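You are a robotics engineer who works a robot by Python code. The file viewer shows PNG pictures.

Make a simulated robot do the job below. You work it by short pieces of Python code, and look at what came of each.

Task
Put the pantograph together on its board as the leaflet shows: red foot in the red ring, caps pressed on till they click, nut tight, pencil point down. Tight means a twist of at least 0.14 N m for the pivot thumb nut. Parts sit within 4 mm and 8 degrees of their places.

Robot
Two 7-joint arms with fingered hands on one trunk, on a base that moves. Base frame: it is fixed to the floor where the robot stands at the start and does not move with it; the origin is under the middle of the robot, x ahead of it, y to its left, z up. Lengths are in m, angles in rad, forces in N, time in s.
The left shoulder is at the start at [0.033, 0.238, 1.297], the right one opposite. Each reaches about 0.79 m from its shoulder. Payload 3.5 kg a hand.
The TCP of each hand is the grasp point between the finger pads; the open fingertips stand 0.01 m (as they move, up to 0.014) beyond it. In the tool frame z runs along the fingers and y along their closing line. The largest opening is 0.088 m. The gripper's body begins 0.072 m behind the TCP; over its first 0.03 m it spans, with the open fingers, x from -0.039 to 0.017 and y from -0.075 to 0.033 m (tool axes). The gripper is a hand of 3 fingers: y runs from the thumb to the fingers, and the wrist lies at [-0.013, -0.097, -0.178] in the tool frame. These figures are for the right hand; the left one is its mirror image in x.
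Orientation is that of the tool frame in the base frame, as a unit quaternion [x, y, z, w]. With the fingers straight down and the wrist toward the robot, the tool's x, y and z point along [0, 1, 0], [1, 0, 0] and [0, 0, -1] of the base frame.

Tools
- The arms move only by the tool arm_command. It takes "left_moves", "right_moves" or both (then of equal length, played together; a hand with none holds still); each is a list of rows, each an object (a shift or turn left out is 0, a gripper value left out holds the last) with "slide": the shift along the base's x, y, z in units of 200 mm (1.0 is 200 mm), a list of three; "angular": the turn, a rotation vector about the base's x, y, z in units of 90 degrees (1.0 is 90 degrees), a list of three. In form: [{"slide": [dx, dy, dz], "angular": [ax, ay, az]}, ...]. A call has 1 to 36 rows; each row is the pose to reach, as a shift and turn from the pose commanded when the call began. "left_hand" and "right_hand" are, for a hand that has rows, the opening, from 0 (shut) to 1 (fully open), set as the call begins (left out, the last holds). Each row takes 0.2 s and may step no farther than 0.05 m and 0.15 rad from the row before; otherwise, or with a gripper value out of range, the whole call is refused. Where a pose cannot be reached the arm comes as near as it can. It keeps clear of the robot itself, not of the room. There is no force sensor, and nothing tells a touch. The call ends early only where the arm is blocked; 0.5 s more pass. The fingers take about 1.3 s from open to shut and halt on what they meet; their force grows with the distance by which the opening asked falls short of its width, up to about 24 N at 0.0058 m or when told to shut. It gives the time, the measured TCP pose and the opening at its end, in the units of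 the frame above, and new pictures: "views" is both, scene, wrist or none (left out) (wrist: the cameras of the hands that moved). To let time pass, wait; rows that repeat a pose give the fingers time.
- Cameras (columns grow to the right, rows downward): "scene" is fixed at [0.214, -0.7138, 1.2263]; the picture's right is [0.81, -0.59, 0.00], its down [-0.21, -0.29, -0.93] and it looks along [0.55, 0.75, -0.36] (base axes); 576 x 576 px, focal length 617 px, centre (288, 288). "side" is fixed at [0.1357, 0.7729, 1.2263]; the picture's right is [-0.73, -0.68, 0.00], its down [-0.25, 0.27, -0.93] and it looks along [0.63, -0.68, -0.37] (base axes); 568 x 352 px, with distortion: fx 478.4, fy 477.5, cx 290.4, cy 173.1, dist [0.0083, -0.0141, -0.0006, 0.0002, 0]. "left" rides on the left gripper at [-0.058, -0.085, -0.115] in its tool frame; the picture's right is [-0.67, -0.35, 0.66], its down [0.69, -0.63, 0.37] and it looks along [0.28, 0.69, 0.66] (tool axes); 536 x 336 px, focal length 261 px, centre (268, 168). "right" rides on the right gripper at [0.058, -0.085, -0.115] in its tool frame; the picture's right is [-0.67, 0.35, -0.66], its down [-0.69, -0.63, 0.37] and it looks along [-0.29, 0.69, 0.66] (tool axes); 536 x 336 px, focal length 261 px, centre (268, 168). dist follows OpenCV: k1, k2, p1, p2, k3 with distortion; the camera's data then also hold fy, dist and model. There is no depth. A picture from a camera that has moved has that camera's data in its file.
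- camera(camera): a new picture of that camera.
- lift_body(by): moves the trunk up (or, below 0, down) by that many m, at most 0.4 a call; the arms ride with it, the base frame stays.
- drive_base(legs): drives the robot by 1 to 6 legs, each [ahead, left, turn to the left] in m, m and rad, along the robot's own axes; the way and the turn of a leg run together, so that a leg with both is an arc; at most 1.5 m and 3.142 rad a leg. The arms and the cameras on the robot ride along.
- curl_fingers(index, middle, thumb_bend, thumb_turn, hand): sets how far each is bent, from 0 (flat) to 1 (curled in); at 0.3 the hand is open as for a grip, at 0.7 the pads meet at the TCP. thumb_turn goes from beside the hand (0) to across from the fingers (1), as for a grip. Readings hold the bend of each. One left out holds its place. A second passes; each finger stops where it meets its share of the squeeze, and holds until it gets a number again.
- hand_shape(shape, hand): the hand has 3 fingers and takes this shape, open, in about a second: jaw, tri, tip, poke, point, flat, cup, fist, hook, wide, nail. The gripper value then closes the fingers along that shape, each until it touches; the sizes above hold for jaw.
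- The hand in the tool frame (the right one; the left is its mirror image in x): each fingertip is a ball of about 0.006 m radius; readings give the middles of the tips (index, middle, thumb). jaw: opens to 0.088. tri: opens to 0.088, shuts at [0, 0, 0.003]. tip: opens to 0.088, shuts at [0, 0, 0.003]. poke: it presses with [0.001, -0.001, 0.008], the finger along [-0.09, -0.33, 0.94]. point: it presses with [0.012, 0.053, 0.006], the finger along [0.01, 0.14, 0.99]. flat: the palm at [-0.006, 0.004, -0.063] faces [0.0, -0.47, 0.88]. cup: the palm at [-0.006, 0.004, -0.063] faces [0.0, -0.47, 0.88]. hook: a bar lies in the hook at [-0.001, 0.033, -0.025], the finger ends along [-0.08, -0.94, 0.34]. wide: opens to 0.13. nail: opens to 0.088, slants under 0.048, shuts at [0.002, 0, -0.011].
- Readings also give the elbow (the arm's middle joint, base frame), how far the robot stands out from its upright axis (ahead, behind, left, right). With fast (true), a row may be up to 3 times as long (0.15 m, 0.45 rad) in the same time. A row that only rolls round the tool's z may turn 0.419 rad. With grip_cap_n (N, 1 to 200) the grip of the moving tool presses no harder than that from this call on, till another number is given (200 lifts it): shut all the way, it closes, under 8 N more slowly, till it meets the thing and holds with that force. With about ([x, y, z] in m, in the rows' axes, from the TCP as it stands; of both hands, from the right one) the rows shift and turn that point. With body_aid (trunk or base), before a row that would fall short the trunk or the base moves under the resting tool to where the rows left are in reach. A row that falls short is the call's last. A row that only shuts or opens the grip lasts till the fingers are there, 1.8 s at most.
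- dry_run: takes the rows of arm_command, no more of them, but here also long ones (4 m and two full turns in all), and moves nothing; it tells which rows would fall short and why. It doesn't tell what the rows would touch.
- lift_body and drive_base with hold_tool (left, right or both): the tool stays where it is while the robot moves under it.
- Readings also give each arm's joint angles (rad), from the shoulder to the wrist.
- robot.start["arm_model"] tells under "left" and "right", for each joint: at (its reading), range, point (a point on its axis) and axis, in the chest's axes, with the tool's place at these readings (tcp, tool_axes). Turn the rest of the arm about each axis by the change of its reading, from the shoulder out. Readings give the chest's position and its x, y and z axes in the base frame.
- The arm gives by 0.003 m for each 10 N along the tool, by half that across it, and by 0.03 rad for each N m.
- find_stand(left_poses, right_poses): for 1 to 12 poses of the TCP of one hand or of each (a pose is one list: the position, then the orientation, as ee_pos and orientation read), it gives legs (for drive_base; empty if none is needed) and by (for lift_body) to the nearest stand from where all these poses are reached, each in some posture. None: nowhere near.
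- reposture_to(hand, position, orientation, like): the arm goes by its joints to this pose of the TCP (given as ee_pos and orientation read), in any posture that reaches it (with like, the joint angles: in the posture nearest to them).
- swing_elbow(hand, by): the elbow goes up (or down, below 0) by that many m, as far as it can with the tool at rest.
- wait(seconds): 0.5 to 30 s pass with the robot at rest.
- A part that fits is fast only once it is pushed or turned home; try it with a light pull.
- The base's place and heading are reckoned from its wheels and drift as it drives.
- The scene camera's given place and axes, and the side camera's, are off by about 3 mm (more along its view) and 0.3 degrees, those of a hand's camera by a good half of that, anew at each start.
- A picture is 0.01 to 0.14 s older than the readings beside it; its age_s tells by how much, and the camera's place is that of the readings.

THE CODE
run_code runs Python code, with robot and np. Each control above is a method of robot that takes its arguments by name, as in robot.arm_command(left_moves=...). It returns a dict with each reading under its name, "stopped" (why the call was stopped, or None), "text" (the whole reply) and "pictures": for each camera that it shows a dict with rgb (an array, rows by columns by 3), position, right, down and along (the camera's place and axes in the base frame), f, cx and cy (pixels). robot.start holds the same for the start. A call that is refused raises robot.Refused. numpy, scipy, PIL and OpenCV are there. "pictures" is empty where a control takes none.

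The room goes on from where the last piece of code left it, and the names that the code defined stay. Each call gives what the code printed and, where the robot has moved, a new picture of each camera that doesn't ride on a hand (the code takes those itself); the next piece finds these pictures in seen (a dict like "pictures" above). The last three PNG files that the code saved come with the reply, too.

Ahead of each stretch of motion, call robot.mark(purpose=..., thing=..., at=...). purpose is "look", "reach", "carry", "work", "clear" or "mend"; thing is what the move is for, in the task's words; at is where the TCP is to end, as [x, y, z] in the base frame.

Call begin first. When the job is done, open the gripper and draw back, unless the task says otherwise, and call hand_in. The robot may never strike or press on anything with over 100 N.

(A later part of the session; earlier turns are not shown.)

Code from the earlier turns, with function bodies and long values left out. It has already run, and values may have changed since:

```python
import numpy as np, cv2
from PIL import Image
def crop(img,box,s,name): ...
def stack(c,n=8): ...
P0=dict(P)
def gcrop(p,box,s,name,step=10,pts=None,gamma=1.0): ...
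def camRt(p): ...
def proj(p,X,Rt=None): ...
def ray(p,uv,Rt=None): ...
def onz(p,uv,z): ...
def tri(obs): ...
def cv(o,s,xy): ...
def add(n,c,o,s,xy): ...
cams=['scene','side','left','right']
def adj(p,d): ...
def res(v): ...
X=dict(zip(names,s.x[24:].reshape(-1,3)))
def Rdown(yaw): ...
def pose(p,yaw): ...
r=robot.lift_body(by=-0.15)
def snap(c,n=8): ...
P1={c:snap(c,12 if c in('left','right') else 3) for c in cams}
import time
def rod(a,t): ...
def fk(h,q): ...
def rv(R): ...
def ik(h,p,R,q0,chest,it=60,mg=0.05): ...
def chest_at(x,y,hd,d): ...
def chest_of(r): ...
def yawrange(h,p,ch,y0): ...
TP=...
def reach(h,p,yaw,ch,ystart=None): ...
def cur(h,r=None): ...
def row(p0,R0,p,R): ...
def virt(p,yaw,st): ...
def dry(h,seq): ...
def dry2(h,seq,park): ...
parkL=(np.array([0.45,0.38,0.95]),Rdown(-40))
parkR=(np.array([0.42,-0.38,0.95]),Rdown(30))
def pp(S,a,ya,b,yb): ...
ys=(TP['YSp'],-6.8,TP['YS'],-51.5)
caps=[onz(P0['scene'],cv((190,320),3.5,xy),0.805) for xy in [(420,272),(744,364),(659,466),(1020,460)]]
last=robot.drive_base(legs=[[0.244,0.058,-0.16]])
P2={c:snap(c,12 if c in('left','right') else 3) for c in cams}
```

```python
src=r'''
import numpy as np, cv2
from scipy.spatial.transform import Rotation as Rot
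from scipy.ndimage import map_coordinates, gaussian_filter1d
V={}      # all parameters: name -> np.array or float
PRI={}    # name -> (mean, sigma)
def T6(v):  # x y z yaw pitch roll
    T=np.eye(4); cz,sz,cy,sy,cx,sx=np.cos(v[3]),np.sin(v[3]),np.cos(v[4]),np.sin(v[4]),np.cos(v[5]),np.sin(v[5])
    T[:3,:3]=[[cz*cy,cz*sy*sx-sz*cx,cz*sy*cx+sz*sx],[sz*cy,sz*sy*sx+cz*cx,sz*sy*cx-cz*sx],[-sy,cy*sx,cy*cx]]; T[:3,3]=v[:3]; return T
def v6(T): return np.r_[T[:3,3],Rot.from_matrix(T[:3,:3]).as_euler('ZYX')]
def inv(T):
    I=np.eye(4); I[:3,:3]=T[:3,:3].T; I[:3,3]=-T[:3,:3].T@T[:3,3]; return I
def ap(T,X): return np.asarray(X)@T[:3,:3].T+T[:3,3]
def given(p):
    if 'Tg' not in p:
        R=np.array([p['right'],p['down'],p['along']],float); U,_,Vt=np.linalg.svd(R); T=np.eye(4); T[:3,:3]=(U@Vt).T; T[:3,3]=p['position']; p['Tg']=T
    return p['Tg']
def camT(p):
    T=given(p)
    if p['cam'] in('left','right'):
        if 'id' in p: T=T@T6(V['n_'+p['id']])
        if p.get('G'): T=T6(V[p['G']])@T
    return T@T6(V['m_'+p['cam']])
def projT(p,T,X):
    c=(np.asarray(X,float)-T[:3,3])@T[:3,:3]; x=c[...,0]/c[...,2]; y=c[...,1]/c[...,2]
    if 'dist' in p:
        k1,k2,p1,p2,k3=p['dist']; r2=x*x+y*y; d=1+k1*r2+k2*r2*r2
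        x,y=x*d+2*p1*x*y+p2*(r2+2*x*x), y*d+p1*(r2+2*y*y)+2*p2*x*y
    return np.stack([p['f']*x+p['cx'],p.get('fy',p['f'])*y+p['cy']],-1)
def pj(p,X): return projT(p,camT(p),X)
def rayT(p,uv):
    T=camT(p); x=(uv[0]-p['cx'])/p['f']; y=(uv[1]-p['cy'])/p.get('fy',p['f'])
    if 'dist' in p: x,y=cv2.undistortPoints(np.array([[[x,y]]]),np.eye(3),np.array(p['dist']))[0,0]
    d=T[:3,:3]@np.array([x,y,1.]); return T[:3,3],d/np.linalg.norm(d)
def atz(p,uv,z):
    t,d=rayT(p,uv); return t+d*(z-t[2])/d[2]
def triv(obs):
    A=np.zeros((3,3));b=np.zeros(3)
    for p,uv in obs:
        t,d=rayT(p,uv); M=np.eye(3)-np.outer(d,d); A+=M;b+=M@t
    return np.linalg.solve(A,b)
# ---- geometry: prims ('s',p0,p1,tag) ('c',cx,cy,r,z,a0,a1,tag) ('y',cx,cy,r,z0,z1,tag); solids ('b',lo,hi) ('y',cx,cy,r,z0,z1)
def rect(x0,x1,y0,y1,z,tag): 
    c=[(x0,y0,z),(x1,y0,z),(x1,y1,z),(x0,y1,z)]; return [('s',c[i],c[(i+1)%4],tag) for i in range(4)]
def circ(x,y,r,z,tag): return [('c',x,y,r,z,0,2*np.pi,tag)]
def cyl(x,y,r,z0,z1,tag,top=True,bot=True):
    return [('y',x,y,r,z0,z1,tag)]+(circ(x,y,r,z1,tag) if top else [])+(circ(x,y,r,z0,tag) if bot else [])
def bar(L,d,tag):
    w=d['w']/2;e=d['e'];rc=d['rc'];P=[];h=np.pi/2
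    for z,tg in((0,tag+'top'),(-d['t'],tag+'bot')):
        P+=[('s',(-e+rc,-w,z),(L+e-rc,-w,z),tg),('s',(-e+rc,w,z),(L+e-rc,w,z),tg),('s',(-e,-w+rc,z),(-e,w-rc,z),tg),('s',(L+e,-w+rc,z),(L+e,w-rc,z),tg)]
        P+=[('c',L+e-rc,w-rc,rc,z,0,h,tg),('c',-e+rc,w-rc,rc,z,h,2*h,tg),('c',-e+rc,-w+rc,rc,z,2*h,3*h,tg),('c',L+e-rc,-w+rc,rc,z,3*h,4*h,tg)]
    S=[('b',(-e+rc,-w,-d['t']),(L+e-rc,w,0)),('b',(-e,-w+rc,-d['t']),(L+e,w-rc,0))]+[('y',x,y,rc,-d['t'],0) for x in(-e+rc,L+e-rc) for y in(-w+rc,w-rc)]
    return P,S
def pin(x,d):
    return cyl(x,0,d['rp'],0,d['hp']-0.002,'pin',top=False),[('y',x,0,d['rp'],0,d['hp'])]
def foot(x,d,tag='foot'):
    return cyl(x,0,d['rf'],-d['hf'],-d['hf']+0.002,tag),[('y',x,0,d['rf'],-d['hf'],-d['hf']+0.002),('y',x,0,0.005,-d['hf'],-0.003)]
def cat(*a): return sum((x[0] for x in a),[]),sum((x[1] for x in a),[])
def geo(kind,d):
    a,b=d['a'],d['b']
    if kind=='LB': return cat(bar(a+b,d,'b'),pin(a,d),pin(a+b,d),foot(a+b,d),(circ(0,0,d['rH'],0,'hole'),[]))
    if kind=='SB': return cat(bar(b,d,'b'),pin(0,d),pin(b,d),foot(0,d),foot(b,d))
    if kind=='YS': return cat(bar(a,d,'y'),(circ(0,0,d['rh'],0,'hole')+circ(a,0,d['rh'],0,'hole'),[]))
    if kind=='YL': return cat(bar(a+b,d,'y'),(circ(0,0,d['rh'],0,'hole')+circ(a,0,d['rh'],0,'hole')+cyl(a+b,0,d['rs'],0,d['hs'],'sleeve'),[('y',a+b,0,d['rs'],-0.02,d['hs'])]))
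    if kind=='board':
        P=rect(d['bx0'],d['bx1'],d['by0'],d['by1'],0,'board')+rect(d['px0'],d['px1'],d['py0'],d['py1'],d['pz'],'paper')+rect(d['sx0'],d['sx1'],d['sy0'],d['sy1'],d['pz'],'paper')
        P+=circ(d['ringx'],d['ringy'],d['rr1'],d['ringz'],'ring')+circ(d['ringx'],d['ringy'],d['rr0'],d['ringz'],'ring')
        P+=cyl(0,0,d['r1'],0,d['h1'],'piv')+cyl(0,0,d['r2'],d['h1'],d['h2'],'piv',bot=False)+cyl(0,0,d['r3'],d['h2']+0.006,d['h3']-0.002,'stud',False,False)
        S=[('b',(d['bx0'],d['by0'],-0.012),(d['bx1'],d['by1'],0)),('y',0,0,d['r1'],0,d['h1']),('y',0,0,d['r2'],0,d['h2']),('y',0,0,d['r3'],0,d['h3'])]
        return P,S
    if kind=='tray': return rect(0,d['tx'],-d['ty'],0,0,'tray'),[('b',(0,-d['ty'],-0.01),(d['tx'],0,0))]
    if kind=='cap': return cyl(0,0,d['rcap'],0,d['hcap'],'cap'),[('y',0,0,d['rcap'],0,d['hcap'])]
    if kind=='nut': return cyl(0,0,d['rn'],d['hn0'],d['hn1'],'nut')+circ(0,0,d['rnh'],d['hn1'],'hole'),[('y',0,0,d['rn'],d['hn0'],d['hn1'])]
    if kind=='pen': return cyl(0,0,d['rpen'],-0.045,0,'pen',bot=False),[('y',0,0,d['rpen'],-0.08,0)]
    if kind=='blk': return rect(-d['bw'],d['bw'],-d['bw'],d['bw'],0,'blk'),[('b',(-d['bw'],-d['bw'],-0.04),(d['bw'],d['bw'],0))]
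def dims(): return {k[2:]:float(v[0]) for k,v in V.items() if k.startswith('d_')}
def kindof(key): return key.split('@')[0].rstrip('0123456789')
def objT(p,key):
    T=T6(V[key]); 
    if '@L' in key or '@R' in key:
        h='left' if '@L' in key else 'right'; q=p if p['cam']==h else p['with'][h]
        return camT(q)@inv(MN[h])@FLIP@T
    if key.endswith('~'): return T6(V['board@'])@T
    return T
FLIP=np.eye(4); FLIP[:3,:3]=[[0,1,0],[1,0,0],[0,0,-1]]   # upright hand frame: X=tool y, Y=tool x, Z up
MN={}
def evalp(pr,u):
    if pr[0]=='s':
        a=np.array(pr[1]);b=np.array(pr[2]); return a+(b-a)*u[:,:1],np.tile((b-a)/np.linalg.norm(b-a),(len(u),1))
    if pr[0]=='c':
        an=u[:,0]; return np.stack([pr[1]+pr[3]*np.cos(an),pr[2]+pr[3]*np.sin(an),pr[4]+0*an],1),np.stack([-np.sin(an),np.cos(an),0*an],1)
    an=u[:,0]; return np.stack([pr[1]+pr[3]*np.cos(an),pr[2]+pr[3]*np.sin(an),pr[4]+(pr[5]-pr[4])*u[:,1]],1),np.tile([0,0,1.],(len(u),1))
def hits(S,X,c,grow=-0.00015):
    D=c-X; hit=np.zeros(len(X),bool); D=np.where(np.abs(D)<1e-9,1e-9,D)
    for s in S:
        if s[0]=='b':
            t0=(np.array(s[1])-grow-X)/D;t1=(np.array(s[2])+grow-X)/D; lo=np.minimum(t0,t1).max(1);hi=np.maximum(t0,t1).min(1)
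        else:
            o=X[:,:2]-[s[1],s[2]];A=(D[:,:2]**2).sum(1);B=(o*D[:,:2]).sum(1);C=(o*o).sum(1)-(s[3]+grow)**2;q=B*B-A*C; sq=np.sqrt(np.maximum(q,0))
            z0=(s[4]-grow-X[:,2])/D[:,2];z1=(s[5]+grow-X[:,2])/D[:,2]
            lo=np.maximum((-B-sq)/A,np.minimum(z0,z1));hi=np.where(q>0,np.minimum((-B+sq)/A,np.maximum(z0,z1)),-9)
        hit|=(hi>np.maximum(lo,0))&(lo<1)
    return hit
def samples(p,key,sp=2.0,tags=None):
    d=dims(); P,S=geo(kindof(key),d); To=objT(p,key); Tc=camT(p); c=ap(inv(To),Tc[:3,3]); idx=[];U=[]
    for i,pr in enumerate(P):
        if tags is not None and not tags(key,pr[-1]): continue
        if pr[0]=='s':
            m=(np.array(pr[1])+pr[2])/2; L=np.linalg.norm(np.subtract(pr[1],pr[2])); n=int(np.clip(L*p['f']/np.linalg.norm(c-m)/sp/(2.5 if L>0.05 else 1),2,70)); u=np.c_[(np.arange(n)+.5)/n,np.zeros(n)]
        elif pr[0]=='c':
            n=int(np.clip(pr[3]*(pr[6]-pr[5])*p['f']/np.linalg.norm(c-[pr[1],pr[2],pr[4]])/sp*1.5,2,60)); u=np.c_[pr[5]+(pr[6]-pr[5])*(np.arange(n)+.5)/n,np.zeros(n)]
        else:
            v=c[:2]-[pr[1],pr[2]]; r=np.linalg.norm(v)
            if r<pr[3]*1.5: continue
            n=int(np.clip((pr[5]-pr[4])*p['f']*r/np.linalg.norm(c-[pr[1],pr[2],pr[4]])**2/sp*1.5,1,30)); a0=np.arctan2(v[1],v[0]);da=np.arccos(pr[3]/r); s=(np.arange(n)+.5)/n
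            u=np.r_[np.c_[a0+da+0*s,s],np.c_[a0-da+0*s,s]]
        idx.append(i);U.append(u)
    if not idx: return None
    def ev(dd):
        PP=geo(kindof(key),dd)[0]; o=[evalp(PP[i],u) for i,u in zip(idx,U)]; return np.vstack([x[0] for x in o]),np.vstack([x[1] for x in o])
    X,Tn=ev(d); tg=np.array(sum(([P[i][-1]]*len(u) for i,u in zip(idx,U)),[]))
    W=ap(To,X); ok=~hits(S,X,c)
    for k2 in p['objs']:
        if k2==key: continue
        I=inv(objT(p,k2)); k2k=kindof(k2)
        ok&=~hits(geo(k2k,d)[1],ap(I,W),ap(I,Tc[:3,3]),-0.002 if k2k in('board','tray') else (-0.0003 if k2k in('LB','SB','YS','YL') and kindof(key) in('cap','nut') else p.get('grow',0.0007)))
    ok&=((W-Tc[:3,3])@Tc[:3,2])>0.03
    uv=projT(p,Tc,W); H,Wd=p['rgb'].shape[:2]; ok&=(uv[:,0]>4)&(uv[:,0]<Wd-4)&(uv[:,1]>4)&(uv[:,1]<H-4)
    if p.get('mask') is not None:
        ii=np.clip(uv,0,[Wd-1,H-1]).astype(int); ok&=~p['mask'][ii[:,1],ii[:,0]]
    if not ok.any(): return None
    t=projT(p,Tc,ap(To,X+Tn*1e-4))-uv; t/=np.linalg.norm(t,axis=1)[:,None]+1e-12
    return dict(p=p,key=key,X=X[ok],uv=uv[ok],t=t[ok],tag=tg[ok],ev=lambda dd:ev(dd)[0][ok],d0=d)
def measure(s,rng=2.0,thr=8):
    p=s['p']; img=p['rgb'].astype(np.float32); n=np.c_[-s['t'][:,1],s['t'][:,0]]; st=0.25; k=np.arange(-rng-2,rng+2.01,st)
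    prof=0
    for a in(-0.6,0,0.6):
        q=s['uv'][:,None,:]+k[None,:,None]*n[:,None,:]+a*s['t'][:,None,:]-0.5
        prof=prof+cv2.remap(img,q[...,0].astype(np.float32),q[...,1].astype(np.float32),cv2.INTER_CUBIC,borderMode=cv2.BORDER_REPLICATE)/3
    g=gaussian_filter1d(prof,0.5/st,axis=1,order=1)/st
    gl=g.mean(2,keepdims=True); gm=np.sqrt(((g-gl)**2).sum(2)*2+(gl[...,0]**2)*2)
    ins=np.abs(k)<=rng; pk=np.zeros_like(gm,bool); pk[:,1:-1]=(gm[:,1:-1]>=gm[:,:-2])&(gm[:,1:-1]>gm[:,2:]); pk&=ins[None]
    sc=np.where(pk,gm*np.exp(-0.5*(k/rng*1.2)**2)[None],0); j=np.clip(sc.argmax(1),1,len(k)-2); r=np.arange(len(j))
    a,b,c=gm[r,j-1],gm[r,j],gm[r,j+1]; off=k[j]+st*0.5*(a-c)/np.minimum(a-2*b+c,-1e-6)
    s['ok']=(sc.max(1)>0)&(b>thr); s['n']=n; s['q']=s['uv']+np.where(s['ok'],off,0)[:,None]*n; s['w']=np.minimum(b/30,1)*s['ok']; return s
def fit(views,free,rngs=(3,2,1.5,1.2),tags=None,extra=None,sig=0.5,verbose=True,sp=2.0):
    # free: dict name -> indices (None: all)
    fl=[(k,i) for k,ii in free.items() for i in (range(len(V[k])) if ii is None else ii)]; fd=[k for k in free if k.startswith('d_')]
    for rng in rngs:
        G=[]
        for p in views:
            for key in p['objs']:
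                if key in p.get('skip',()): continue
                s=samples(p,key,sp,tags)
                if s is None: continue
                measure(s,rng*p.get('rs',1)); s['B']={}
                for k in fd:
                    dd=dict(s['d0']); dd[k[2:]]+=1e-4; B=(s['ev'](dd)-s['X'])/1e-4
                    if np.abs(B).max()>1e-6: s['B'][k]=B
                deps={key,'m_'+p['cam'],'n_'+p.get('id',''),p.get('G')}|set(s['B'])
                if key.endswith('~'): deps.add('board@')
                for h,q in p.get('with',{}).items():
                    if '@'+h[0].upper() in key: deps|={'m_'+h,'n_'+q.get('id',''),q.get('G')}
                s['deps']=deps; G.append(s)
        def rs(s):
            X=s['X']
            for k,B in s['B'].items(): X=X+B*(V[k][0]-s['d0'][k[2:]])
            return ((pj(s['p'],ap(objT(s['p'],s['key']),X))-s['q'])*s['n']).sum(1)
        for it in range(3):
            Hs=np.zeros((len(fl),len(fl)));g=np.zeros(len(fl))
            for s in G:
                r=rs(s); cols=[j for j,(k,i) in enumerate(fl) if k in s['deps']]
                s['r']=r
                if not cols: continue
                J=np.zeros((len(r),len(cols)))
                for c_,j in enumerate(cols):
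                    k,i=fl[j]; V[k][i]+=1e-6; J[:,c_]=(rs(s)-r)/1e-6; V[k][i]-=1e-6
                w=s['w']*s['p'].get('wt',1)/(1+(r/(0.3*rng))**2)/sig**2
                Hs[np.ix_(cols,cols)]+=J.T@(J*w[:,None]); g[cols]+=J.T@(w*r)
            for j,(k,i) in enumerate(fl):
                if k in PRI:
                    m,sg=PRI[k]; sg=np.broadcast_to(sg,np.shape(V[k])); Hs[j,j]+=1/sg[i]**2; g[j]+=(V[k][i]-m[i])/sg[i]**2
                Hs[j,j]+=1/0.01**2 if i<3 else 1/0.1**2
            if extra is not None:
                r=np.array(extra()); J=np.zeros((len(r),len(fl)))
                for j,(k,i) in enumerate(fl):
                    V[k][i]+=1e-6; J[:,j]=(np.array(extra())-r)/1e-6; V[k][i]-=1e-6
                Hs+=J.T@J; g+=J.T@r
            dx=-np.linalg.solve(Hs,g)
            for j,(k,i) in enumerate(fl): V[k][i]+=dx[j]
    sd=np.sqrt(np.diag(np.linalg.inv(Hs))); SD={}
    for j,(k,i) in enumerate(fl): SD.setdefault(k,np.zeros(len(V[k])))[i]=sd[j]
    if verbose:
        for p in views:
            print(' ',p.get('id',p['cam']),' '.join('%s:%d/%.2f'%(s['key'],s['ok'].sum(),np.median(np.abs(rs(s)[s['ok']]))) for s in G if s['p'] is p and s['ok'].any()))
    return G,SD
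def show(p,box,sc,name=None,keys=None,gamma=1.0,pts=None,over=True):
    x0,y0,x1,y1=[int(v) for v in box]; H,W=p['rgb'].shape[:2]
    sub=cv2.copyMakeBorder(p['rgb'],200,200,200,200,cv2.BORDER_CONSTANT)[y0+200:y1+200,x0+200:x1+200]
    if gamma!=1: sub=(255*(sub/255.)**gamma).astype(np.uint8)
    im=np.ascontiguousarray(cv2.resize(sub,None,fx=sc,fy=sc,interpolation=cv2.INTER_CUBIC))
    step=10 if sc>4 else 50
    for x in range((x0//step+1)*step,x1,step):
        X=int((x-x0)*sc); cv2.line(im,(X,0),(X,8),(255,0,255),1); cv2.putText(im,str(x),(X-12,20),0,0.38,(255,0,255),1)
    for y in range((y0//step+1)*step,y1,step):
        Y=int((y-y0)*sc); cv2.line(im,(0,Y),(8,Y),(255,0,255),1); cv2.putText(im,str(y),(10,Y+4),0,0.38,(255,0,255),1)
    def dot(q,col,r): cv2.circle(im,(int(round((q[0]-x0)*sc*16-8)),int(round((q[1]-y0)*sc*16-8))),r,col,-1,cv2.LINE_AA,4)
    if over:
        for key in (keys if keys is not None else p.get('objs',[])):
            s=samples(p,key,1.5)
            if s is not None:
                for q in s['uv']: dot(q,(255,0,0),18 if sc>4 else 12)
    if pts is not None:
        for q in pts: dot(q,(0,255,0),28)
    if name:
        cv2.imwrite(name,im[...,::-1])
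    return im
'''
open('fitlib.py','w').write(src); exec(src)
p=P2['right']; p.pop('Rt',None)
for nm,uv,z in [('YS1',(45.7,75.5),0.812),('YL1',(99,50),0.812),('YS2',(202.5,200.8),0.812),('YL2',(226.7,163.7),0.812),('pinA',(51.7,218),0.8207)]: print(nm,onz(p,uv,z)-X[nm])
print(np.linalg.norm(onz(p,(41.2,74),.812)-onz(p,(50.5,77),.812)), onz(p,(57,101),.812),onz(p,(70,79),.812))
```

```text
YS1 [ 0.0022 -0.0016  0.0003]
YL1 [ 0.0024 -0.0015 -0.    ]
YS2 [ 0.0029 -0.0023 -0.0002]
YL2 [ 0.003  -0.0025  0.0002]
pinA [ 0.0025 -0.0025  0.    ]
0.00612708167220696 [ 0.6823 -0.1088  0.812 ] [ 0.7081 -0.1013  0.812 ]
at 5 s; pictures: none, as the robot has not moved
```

```python
A_=lambda *a: np.array(a,float)
V['G0']=A_(0.0026,-0.002,0,0,0,0); PRI['G0']=(np.zeros(6),A_(.01,.01,.0003,.01,.0005,.0005))
for c in cams:
    V['m_'+c]=np.zeros(6); k=0.55 if c in('left','right') else 1.5
    PRI['m_'+c]=(np.zeros(6),A_(.003,.003,.003,.005,.005,.005)*k)
def reg(p,id_,objs,G=None):
    p['cam']=p.get('cam') or id_[:-1]; p['objs']=list(objs); p.pop('Tg',None)
    if p['cam'] in('left','right'):
        p['id']=id_; V['n_'+id_]=np.zeros(6); PRI['n_'+id_]=(np.zeros(6),A_(.0004,.0004,.0004,.0012,.0012,.0012))
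        if G: p['G']=G
    return p
G0=T6(V['G0'])
for c in cams:
    P0[c]['cam']=c
    R,t=P0[c]['Rt']; T=np.eye(4); T[:3,:3]=R.T; T[:3,3]=t
    if c in('scene','side'): V['m_'+c]=v6(inv(given(P0[c]))@G0@T)
g=lambda v: ap(G0,v)
yb=np.radians(-5.3); V['board@']=np.r_[g([0.6882,0.437,0.793]),yb,0,0]; Bi=inv(T6(V['board@']))
for n in ['BNL','BFR','PNL','PFR','SNL','SFR','ring']: print(n,ap(Bi,g(X[n])))
b=lambda n: ap(Bi,g(X[n]))
dd=dict(a=.173,b=.0865,w=.025,t=.006,e=.013,rc=.008,rp=.0025,hp=.014,rf=.014,hf=.021,rH=.0045,rh=.003,rs=.009,hs=.016,
 bx0=b('BNL')[0],bx1=b('BFR')[0],by0=b('BFR')[1],by1=b('BNL')[1],px0=b('PNL')[0],px1=b('PFR')[0],py0=b('PFR')[1],py1=b('PNL')[1],sx0=b('SNL')[0],sx1=b('SFR')[0],sy0=b('SFR')[1],sy1=b('SNL')[1],pz=0.001,
 ringx=b('ring')[0],ringy=b('ring')[1],rr1=.0175,rr0=.0145,ringz=.002,r1=.02,h1=.003,r2=.012,h2=.015,r3=.003,h3=.034,tx=.298,ty=.357,rcap=.008,hcap=.014,rn=.014,hn0=.005,hn1=.016,rnh=.003,rpen=.0036,bw=.016)
for k,v in dd.items(): V['d_'+k]=A_(v); PRI['d_'+k]=(A_(v),0.002)
V['tray@']=np.r_[g(X['TNL']),np.radians(-6.6),0,0]
V['LB@t']=np.r_[g(X['LBh']),np.radians(81.35),-0.051,0]
V['SB@t']=np.r_[g(X['pinT']-[0,0,.0135]),np.radians(-100.2),0,0]
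V['YS@t']=np.r_[g(X['YS1']),np.radians(-96.8),0,0]; V['YL@t']=np.r_[g(X['YL1']),np.radians(-96.7),0,0]
for i,c in enumerate(caps): V['cap%d@t'%i]=np.r_[g([c[0],c[1],0.7906]),0,0,0]
V['nut@t']=np.r_[g([X['nut'][0],X['nut'][1],0.7906]),0,0,0]; V['pen@t']=np.r_[g(X['pen']),0,0,0]
ALL=['board@','tray@','LB@t','SB@t','YS@t','YL@t','cap0@t','cap1@t','cap2@t','cap3@t','nut@t','pen@t']
def mkmask(poly,h,shape=(336,536)):
    m=np.zeros(shape,np.uint8); cv2.fillPoly(m,[np.array(poly,np.int32)],1); return (m[:,::-1] if h=='left' else m).astype(bool)
OPEN=[(536,150),(478,178),(400,122),(350,110),(330,116),(294,130),(272,142),(262,156),(266,170),(276,170),(280,184),(298,184),(270,220),(255,245),(222,255),(208,280),(190,295),(190,316),(210,322),(236,306),(256,308),(274,282),(305,272),(366,238),(385,290),(425,336),(536,336)]
for i,PP in enumerate((P0,P1,P2)):
    for c in cams:
        reg(PP[c],c+str(i),ALL,'G0' if i<2 else None)
        if c in('left','right'): PP[c]['mask']=mkmask(OPEN,c)
views=[P0[c] for c in cams]+[P1['left'],P1['right'],P2['left'],P2['right']]
P0['scene']['mask']=np.zeros((576,576),bool); P0['scene']['mask'][330:,556:]=True
free={'G0':None,**{'m_'+c:None for c in cams},**{'n_'+p['id']:None for p in views if 'id' in p},'board@':[0,1,2,3],'tray@':[0,1,2,3],'LB@t':[0,1,2,3,4],'SB@t':[0,1,2,3],'YS@t':[0,1,2,3],'YL@t':[0,1,2,3],'nut@t':[0,1],'pen@t':[0,1,2]}
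for i in range(4): free['cap%d@t'%i]=[0,1]
free.update({'d_'+k:None for k in dd})
t0=time.time(); G,SD=fit(views,free,rngs=(3,2.5,2,1.5,1.2)); print(time.time()-t0)
for k in free:
    if not k.startswith('d_'): print(k,V[k])
print({k:round(v*1000,2) for k,v in dims().items()})
show(P2['right'],(0,0,330,336),4,'a.png'); show(P0['scene'],(190,320,570,560),3.5,'b.png'); show(P0['left'],(190,0,536,336),4,'c.png')
```

```text
BNL [-0.0845  0.0493  0.0001]
BFR [ 0.2327 -0.4483  0.    ]
PNL [-0.0757 -0.2952  0.0016]
PFR [ 0.0748 -0.4401  0.0016]
SNL [-0.0504 -0.1893  0.0016]
SFR [ 0.0511 -0.2893  0.0016]
ring [-0.0003 -0.2396  0.0029]
  scene board@:460/0.13 tray@:188/0.10 LB@t:251/0.18 SB@t:210/0.19 YS@t:140/0.11 YL@t:236/0.14 cap0@t:53/0.10 cap1@t:57/0.14 cap2@t:59/0.12 cap3@t:58/0.08 nut@t:84/0.13 pen@t:60/0.19
  side board@:452/0.13 tray@:88/0.12 LB@t:136/0.16 SB@t:79/0.17 YS@t:64/0.28 YL@t:108/0.19 cap0@t:27/0.16 cap1@t:12/0.24 cap2@t:27/0.11 cap3@t:16/0.17 nut@t:38/0.18 pen@t:27/0.13
  left0 board@:390/0.10 tray@:45/0.08 LB@t:82/0.15 SB@t:63/0.25 YS@t:57/0.07 YL@t:48/0.05
  right0 board@:80/0.12 tray@:96/0.08 LB@t:165/0.20 SB@t:108/0.25 YS@t:83/0.24 YL@t:108/0.22 cap0@t:32/0.13 cap1@t:31/0.18 cap2@t:30/0.17 cap3@t:19/0.15 pen@t:32/0.15
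  left1 board@:374/0.10 tray@:36/0.12 LB@t:97/0.21
  right1 board@:15/0.13 tray@:91/0.09 LB@t:183/0.16 SB@t:121/0.19 YS@t:108/0.20 YL@t:92/0.21 cap0@t:42/0.18
  left2 board@:102/0.07 tray@:36/0.11 SB@t:4/0.68
  right2 board@:2/0.20 tray@:72/0.07 LB@t:120/0.26 SB@t:198/0.21 YS@t:167/0.11 YL@t:203/0.15 cap0@t:58/0.23 cap1@t:54/0.09 cap2@t:6/0.10 nut@t:14/0.29
24.183924674987793
G0 [ 0.0013 -0.0032  0.0002  0.0029 -0.0001 -0.0001]
m_scene [ 0.001   0.0015 -0.0016 -0.0001 -0.0027 -0.0066]
m_side [ 0.0013  0.0011  0.0035 -0.0041  0.001  -0.0023]
m_left [ 0.0008  0.0002  0.0021  0.0003  0.001  -0.0018]
m_right [-0.0018  0.0011  0.0001  0.0004 -0.0021 -0.0019]
n_left0 [-0.0003  0.0004 -0.     -0.0001 -0.0008 -0.0007]
n_right0 [ 0.0001  0.     -0.0002 -0.0004 -0.0003 -0.0007]
n_left1 [ 0.     -0.0002  0.      0.0003  0.0004 -0.0002]
n_right1 [ 0.0003  0.      0.0001  0.0003  0.0005 -0.0006]
n_left2 [ 0.0003 -0.0002  0.0001 -0.0001  0.0006  0.0005]
n_right2 [-0.0006  0.      0.0001  0.0001 -0.0006  0.0009]
board@ [ 0.6874  0.4362  0.792  -0.0897  0.      0.    ]
tray@ [ 0.5609 -0.0279  0.7896 -0.1129  0.      0.    ]
LB@t [ 0.5699 -0.3345  0.7971  1.4204 -0.0524  0.    ]
SB@t [ 0.8051 -0.1563  0.8095 -1.7521  0.      0.    ]
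YS@t [ 0.6946 -0.088   0.8103 -1.6845  0.      0.    ]
YL@t [ 0.754  -0.0945  0.8102 -1.6841  0.      0.    ]
nut@t [ 0.7907 -0.3484  0.7906  0.      0.      0.    ]
pen@t [ 0.6545 -0.3543  0.882   0.      0.      0.    ]
cap0@t [ 0.6383 -0.1811  0.7906  0.      0.      0.    ]
cap1@t [ 0.6908 -0.2932  0.7906  0.      0.      0.    ]
cap2@t [ 0.6279 -0.3174  0.7906  0.      0.      0.    ]
cap3@t [ 0.7227 -0.3826  0.7906  0.      0.      0.    ]
{'a': 173.15, 'b': 86.28, 'w': 22.4, 't': 5.6, 'e': 12.0, 'rc': 7.08, 'rp': 2.75, 'hp': 14.0, 'rf': 12.92, 'hf': 18.67, 'rH': 4.52, 'rh': 2.68, 'rs': 8.55, 'hs': 15.83, 'bx0': -85.3, 'bx1': 233.41, 'by0': -449.07, 'by1': 49.38, 'px0': -75.81, 'px1': 74.55, 'py0': -440.13, 'py1': -294.99, 'sx0': -51.02, 'sx1': 49.96, 'sy0': -289.9, 'sy1': -189.24, 'pz': 0.74, 'ringx': -0.59, 'ringy': -239.71, 'rr1': 16.95, 'rr0': 12.78, 'ringz': 1.83, 'r1': 19.85, 'h1': 0.61, 'r2': 11.69, 'h2': 13.98, 'r3': 1.04, 'h3': 34.0, 'tx': 298.64, 'ty': 358.28, 'rcap': 7.64, 'hcap': 12.74, 'rn': 12.25, 'hn0': 4.13, 'hn1': 13.48, 'rnh': 2.73, 'rpen': 3.38, 'bw': 16.0}
at 5 s; pictures: a.png, b.png, c.png
```

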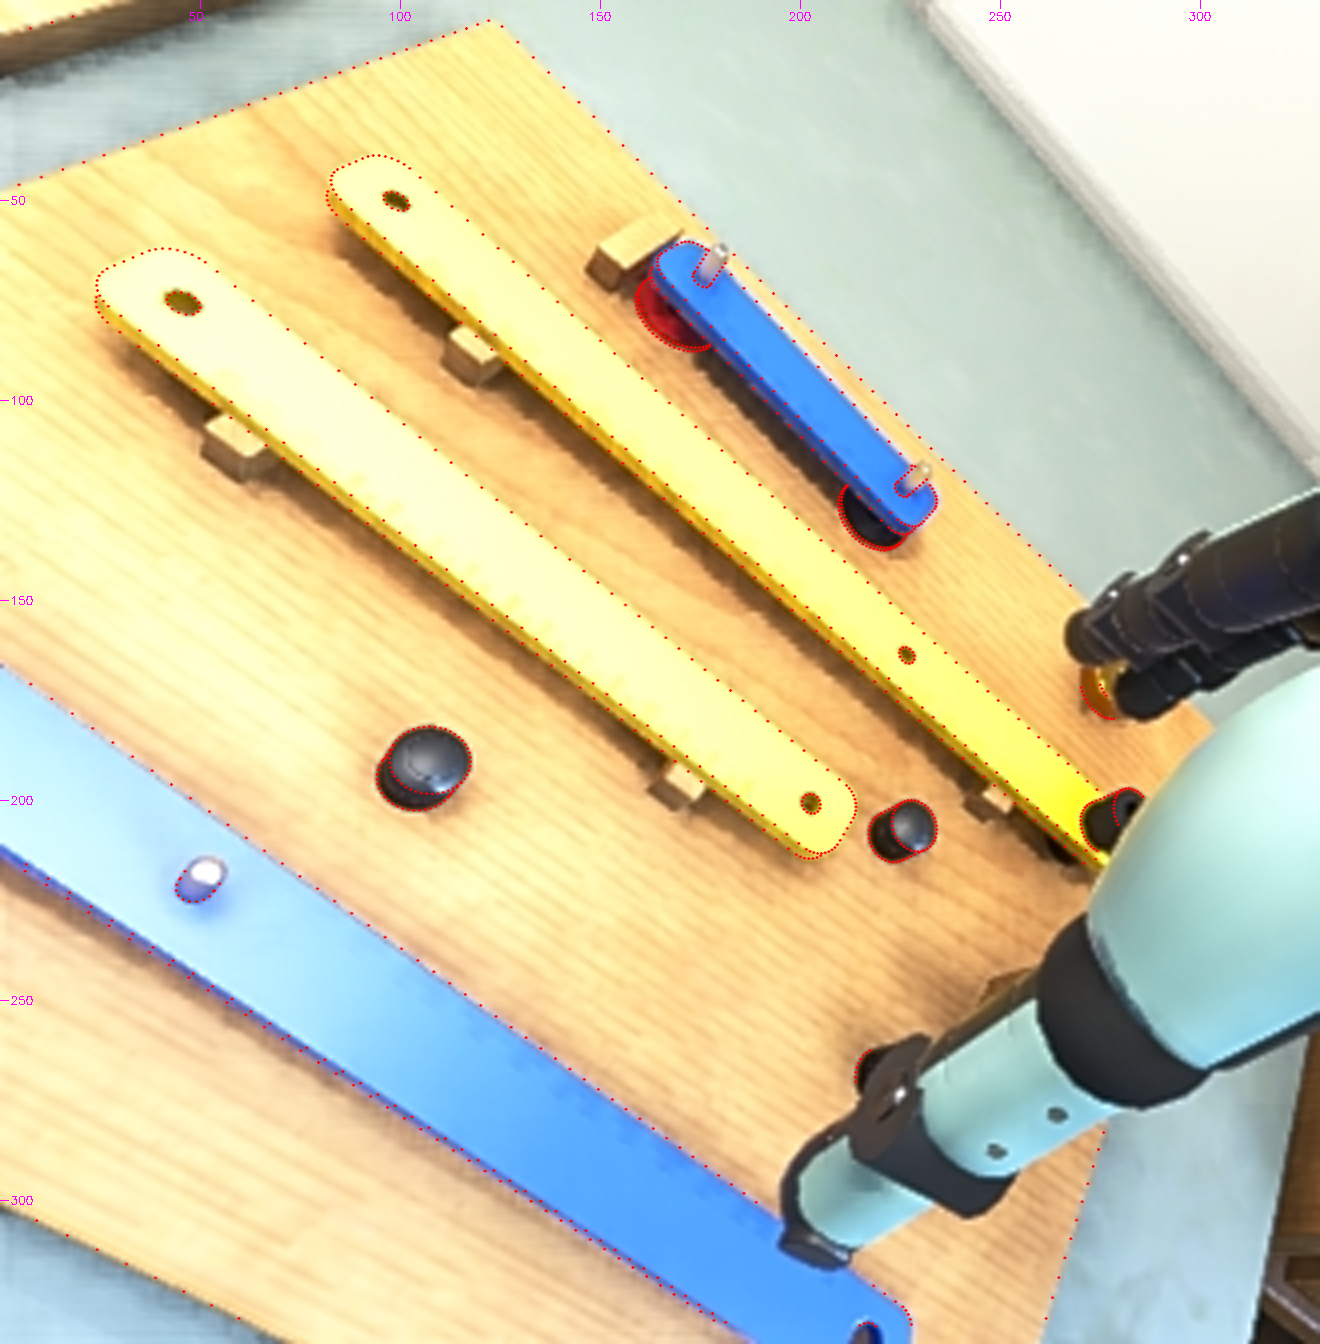

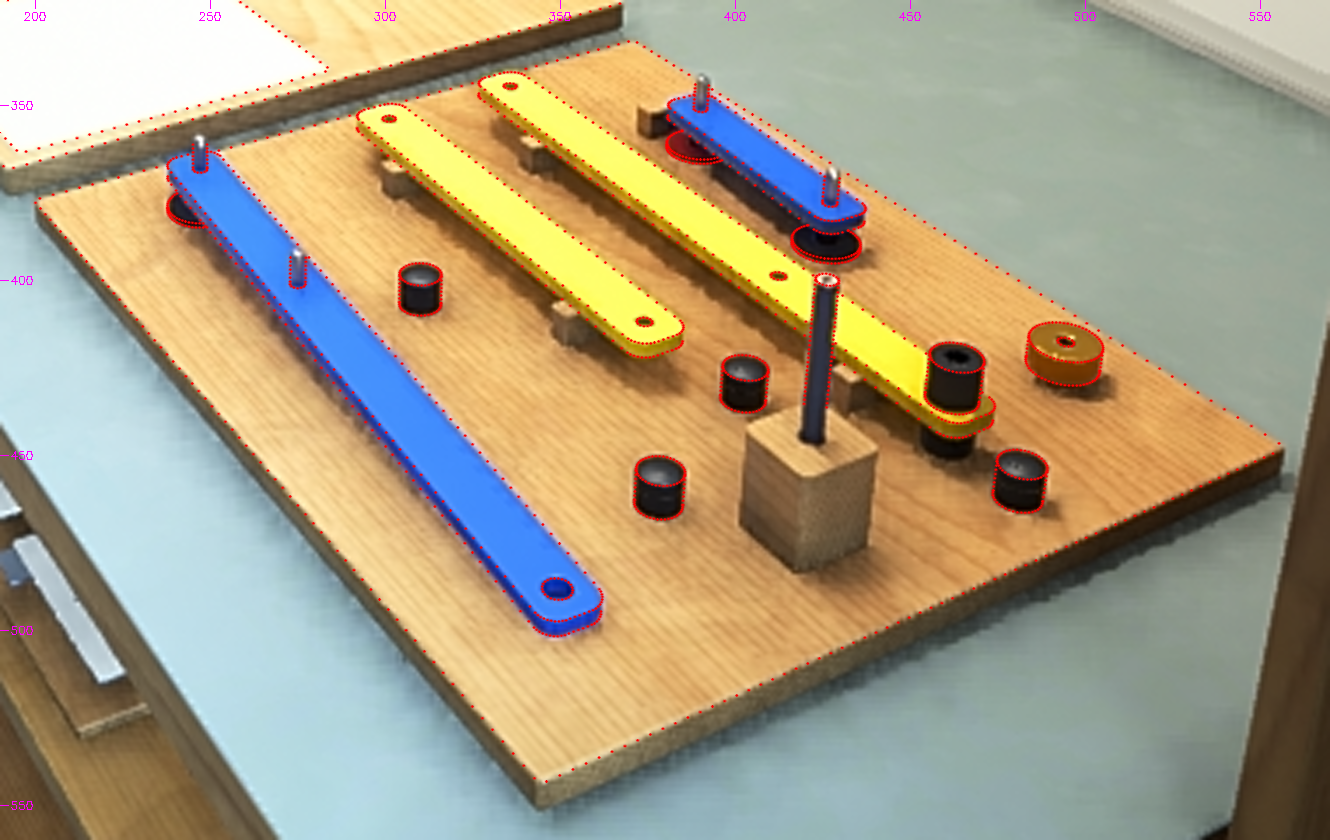

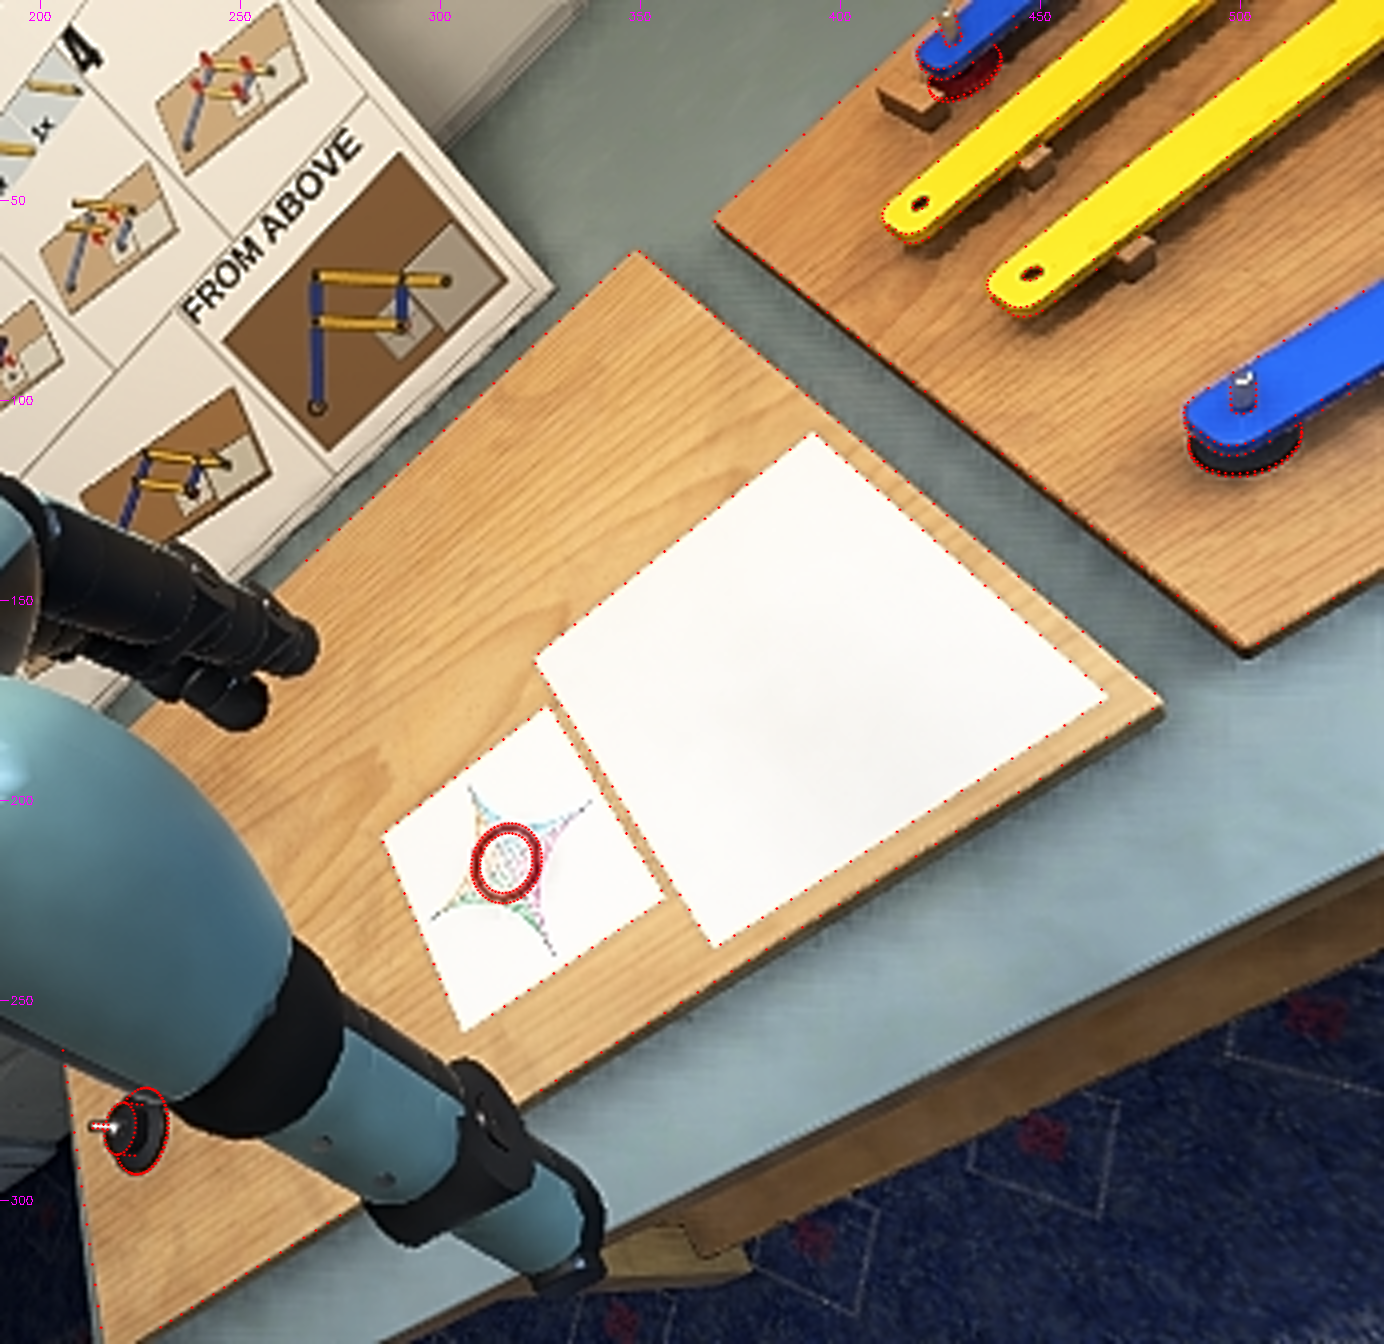

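```python
def mk(p,R): T=np.eye(4); T[:3,:3]=R; T[:3,3]=p; return T
Rs=[]
for h in('left','right'):
    for PP,rr in((P0,robot.start),(P1,r),(P2,last)):
        p,R=cur(h,rr); M=R.T@given(PP[h])[:3,:3]
        if h=='left': M=np.diag([-1,1,1])@M@np.diag([-1,1,1])
        Rs.append(M)
Rm=Rot.from_matrix(np.array(Rs)).mean().as_matrix(); print(Rm.T)
MN['right']=mk([0.058,-0.085,-0.115],Rm); MN['left']=mk([-0.058,-0.085,-0.115],np.diag([-1,1,1])@Rm@np.diag([-1,1,1]))
def toolT(p): 
    T=given(p)
    if 'id' in p: T=T@T6(V['n_'+p['id']])
    return T@inv(MN[p['cam']])
def tippts(p,tips,rad=0.006,q=None):
    T=toolT(q or p); c=camT(p)[:3,3]; out=[]
    for t in tips:
        w=ap(T,t); d=w-c; d/=np.linalg.norm(d); a=np.cross(d,[0,0,1.]); a/=np.linalg.norm(a); b=np.cross(d,a)
        out+=[pj(p,w+rad*(np.cos(u)*a+np.sin(u)*b)) for u in np.arange(0,6.28,0.4)]
    return out
ims=[]
for h in('left','right'):
    p=P2[h]; tp=tippts(p,last[h+'_fingertips']); 
    for c in (np.mean(tp[:32],0),np.mean(tp[32:],0)):
        ims.append(show(p,(c[0]-30,c[1]-30,c[0]+30,c[1]+30),8,pts=tp,over=False,gamma=0.6)[:472,:472])
Image.fromarray(np.vstack([np.hstack(ims[:2]),np.hstack(ims[2:])])).save('a.png')
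ims=[]
for c,h,PP,rr in(('scene','right',P0,robot.start),('scene','right',P1,r),('scene','right',P2,last),('side','right',P0,robot.start),('side','left',P1,r)):
    p=PP[c]; T=toolT(PP[h]); q=dict(PP[h])
    if PP is not P2: q['Tg']=T6(V['G0'])@given(PP[h])
    tp=tippts(p,rr[h+'_fingertips'],q=q)
    for cc in (np.mean(tp[:32],0),np.mean(tp[32:],0)):
        ims.append(show(p,(cc[0]-22,cc[1]-22,cc[0]+22,cc[1]+22),8,pts=tp,over=False,gamma=0.6)[:344,:344])
Image.fromarray(np.vstack([np.hstack(ims[0::2]),np.hstack(ims[1::2])])).save('b.png')
```

```text
[[-0.6694  0.3488 -0.656 ]
 [-0.6859 -0.6295  0.3652]
 [-0.2855  0.6944  0.6605]]
at 5 s; pictures: a.png, b.png
```

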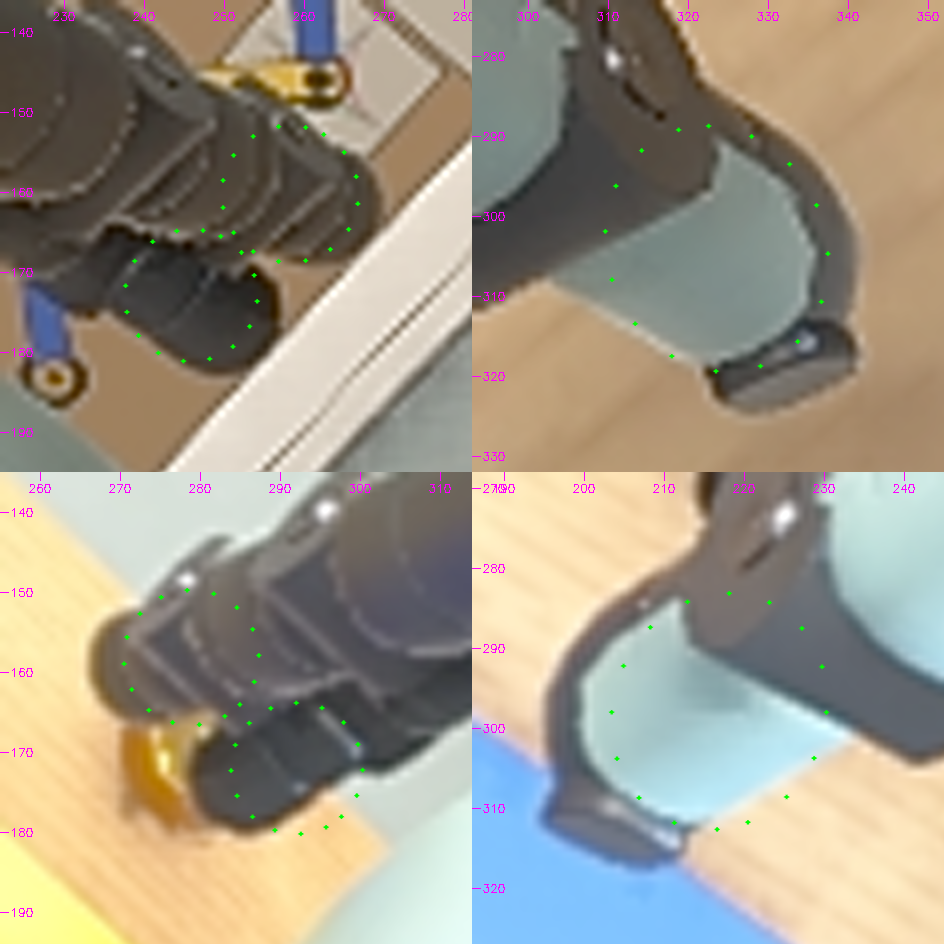

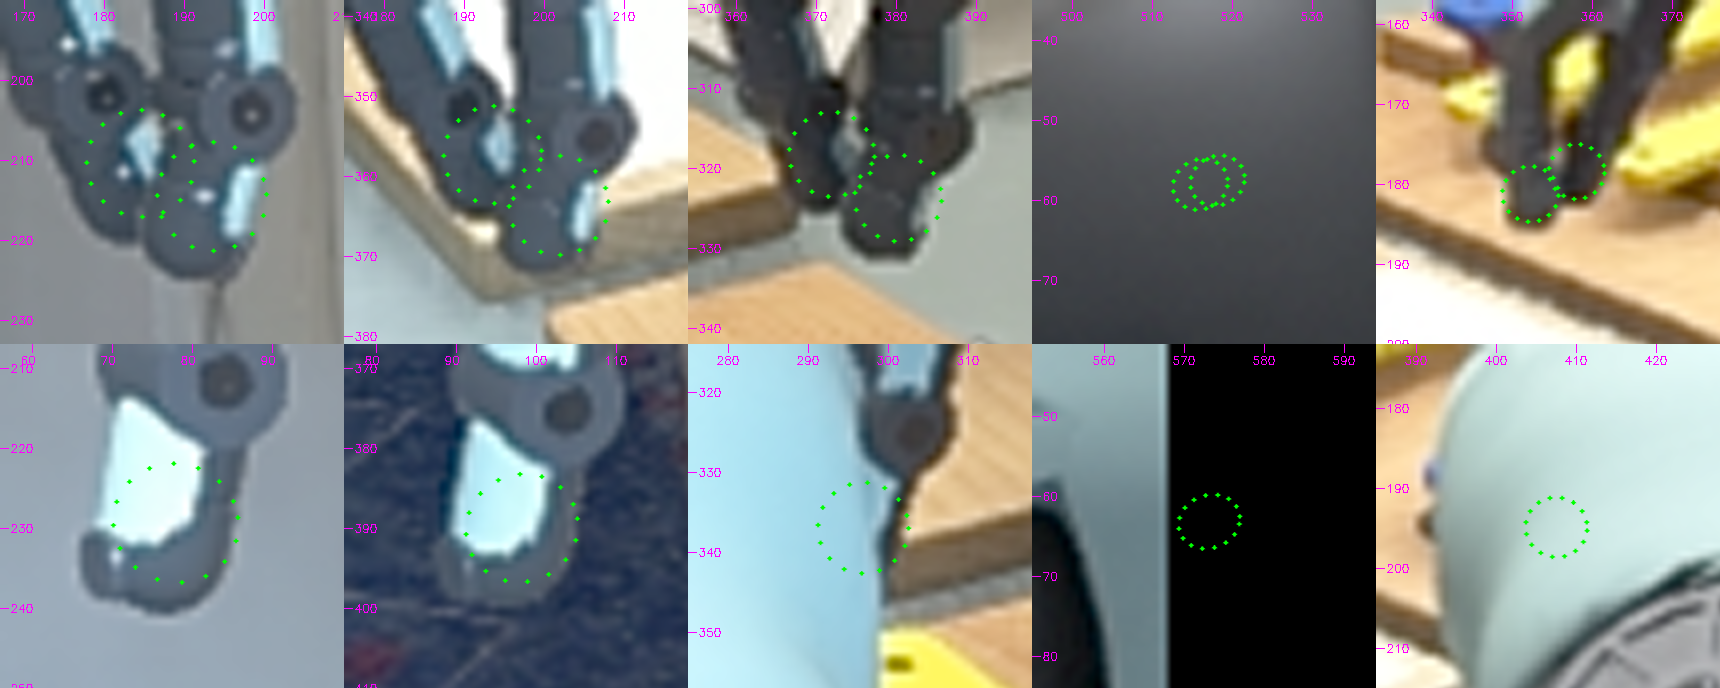

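```python
from scipy.spatial.transform import Slerp
def tool(h):
    p=robot.camera(camera=h)['pictures'][h]; p['cam']=h; return given(p)@inv(MN[h])
def TT(p,yaw,pitch=0,roll=0):
    # pitch: about the closing line (tool y); roll: about tool x
    return mk(p,Rdown(yaw)@Rot.from_euler('yx',[pitch,roll],degrees=True).as_matrix())
def desc(T):
    U=T@FLIP.T; v=v6(U); return 'p=%s yaw=%.2f tilt(about x %.2f, about y %.2f)'%(np.round(T[:3,3],4),np.degrees(v[3]),np.degrees(v[4]),np.degrees(v[5]))
def dense(Ts,blend=0.04,N=600):
    Ps=np.array([T[:3,3] for T in Ts]); Rr=Rot.from_matrix(np.array([T[:3,:3] for T in Ts]))
    d=np.maximum(np.linalg.norm(np.diff(Ps,axis=0),axis=1),(Rr[1:]*Rr[:-1].inv()).magnitude()/3)+1e-6
    s=np.r_[0,np.cumsum(d)]; u=np.linspace(0,s[-1],N)
    p=np.stack([np.interp(u,s,Ps[:,i]) for i in range(3)],1); q=Slerp(s,Rr)(np.clip(u,0,s[-1])).as_quat()
    for i in range(1,N):
        if q[i]@q[i-1]<0: q[i]*=-1
    Z=np.c_[p,q]
    if len(Ts)>2 and blend>0:
        k=int(min(blend/2/s[-1]*N,N/3))
        if k>0:
            Zp=np.r_[2*Z[0]-Z[k:0:-1],Z,2*Z[-1]-Z[-2:-k-2:-1]]; w=np.hanning(2*k+3)[1:-1]; w/=w.sum()
            Z=np.stack([np.convolve(Zp[:,i],w,'valid') for i in range(7)],1)
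    return Z,s[-1]
def timing(n):
    v=np.minimum(np.minimum((np.arange(n)+1)/2.5,(n-np.arange(n))/3.5),1.0); return np.cumsum(v)/v.sum()
def mkrows(T0,Z,n):
    out=[]
    for f in timing(n):
        x=f*(len(Z)-1); i=min(int(x),len(Z)-2); z=Z[i]+(Z[i+1]-Z[i])*(x-i)
        out.append(row(T0[:3,3],T0[:3,:3],z[:3],Rot.from_quat(z[3:]).as_matrix()))
    return out
def plan(paths,step=0.044,nmin=1,blend=0.05,hold=0):
    T0={h:tool(h) for h in paths}; DZ={h:dense([T0[h]]+list(paths[h]),blend) for h in paths}
    L=max(v[1] for v in DZ.values()); n=nmin
    while np.diff(np.r_[0,timing(n)]).max()*L>step: n+=1
    out={h+'_moves':mkrows(T0[h],DZ[h][0],n) for h in paths}
    for k in out: out[k]+=[out[k][-1]]*hold
    return out
def go(paths,step=0.044,nmin=1,blend=0.05,hold=0,check=True,dry_only=False,**kw):
    global last
    a=plan(paths,step,nmin,blend,hold)
    if check or dry_only:
        t=robot.dry_run(**a)['text']
        if dry_only: print(len(list(a.values())[0]),t.split('\n')[0]); return
        if not t.startswith('every row'): raise RuntimeError(t)
    last=robot.arm_command(**a,**kw)
    if last['stopped']: print('STOPPED',last['stopped'])
    for h in paths:
        T=tool(h); G_=paths[h][-1]
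        print(h,desc(T),'| err mm',np.round((T[:3,3]-G_[:3,3])*1000,2),'mrad',np.round(rv(T[:3,:3]@G_[:3,:3].T)*1000,1),'| ee-cam',np.round((np.array(last[h+'_ee_pos'])-T[:3,3])*1000,1),'w',last[h+'_grip_width'],'elbow',last[h+'_elbow'],'tips',last[h+'_fingertips'])
    print('t',last['time'],'chest',last['chest position'],'base',last['robot x, y, heading'])
    return last
def shift(T,d): T=T.copy(); T[:3,3]+=d; return T
def graspT(key,s,dz,flip=False):
    # tool pose that grips bar `key` at s along it; dz: TCP over the bar's mid-thickness
    To=T6(V[key]); x,y,z=To[:3,0],To[:3,1],To[:3,2]; ty=-y if flip else y
    return mk(ap(To,[s,0,-V['d_t'][0]/2+dz]),np.array([np.cross(ty,-z),ty,-z]).T)
gS=graspT('SB@t',V['d_b'][0]/2,0.005); print(desc(gS))
Lwatch=TT([0.70,0.37,0.92],-55)
go({'right':[shift(gS,[-0.03,0,0.09]),shift(gS,[0,0,0.045])],'left':[Lwatch]},dry_only=True)
```

```text
p=[ 0.7973 -0.1988  0.8117] yaw=-10.39 tilt(about x 0.00, about y 0.00)
10 every row is in reach
at 5 s; pictures: scene, side
```

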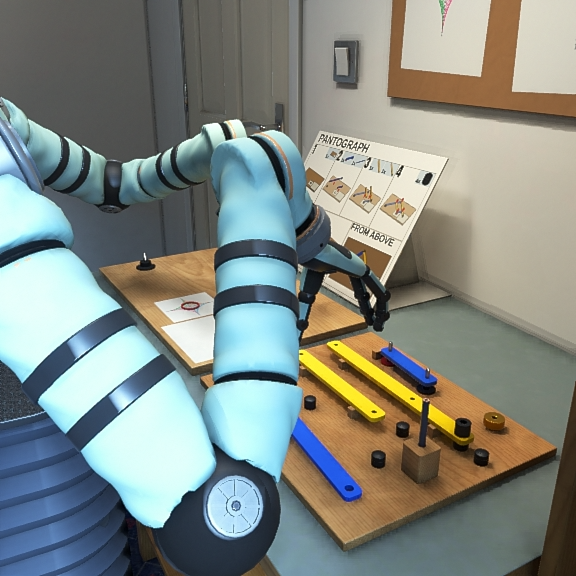

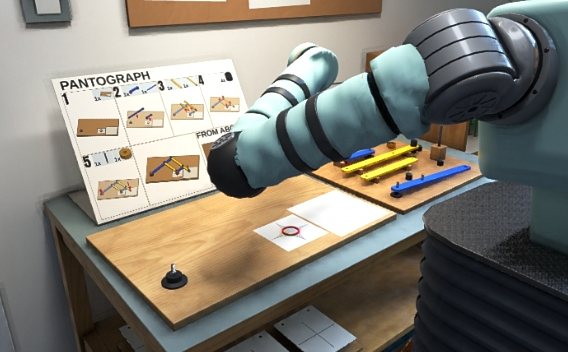

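```python
robot.mark(purpose='reach',thing='short blue bar',at=[float(v) for v in gS[:3,3]])
go({'right':[shift(gS,[-0.03,0,0.09]),shift(gS,[0,0,0.045])],'left':[Lwatch]},right_hand=0.45,left_hand=0.45)
P3={c:snap(c,12 if c in('left','right') else 3) for c in cams}
for c in cams: reg(P3[c],c+'3',ALL)
show(P3['right'],(0,0,536,336),2.5,'a.png'); show(P3['left'],(0,0,536,336),2.5,'b.png')
```

```text
right p=[ 0.799  -0.1985  0.856 ] yaw=-10.31 tilt(about x -0.15, about y -0.03) | err mm [ 1.7   0.27 -0.78] mrad [-1.  -2.5  1.4] | ee-cam [-0.8  1.5 -0.9] w 0.04 elbow [0.4697, -0.337, 0.9313] tips [[0.0051, 0.0264, 0.0026], [-0.0089, 0.0261, 0.0031], [0.0, -0.0261, 0.0016]]
left p=[0.7012 0.3701 0.9208] yaw=-54.95 tilt(about x -0.27, about y 0.05) | err mm [1.19 0.13 0.76] mrad [-3.4 -3.5  0.8] | ee-cam [-0.1  0.6 -0.3] w 0.0402 elbow [0.3839, 0.5512, 1.0532] tips [[-0.0046, 0.0252, 0.0032], [0.0102, 0.0258, 0.0029], [-0.0001, -0.0265, 0.0021]]
t 8.0 chest [0.2717, 0.0322, 1.137] base [0.2533, 0.0376, -0.162]
at 8 s; pictures: scene, side, a.png, b.png
```

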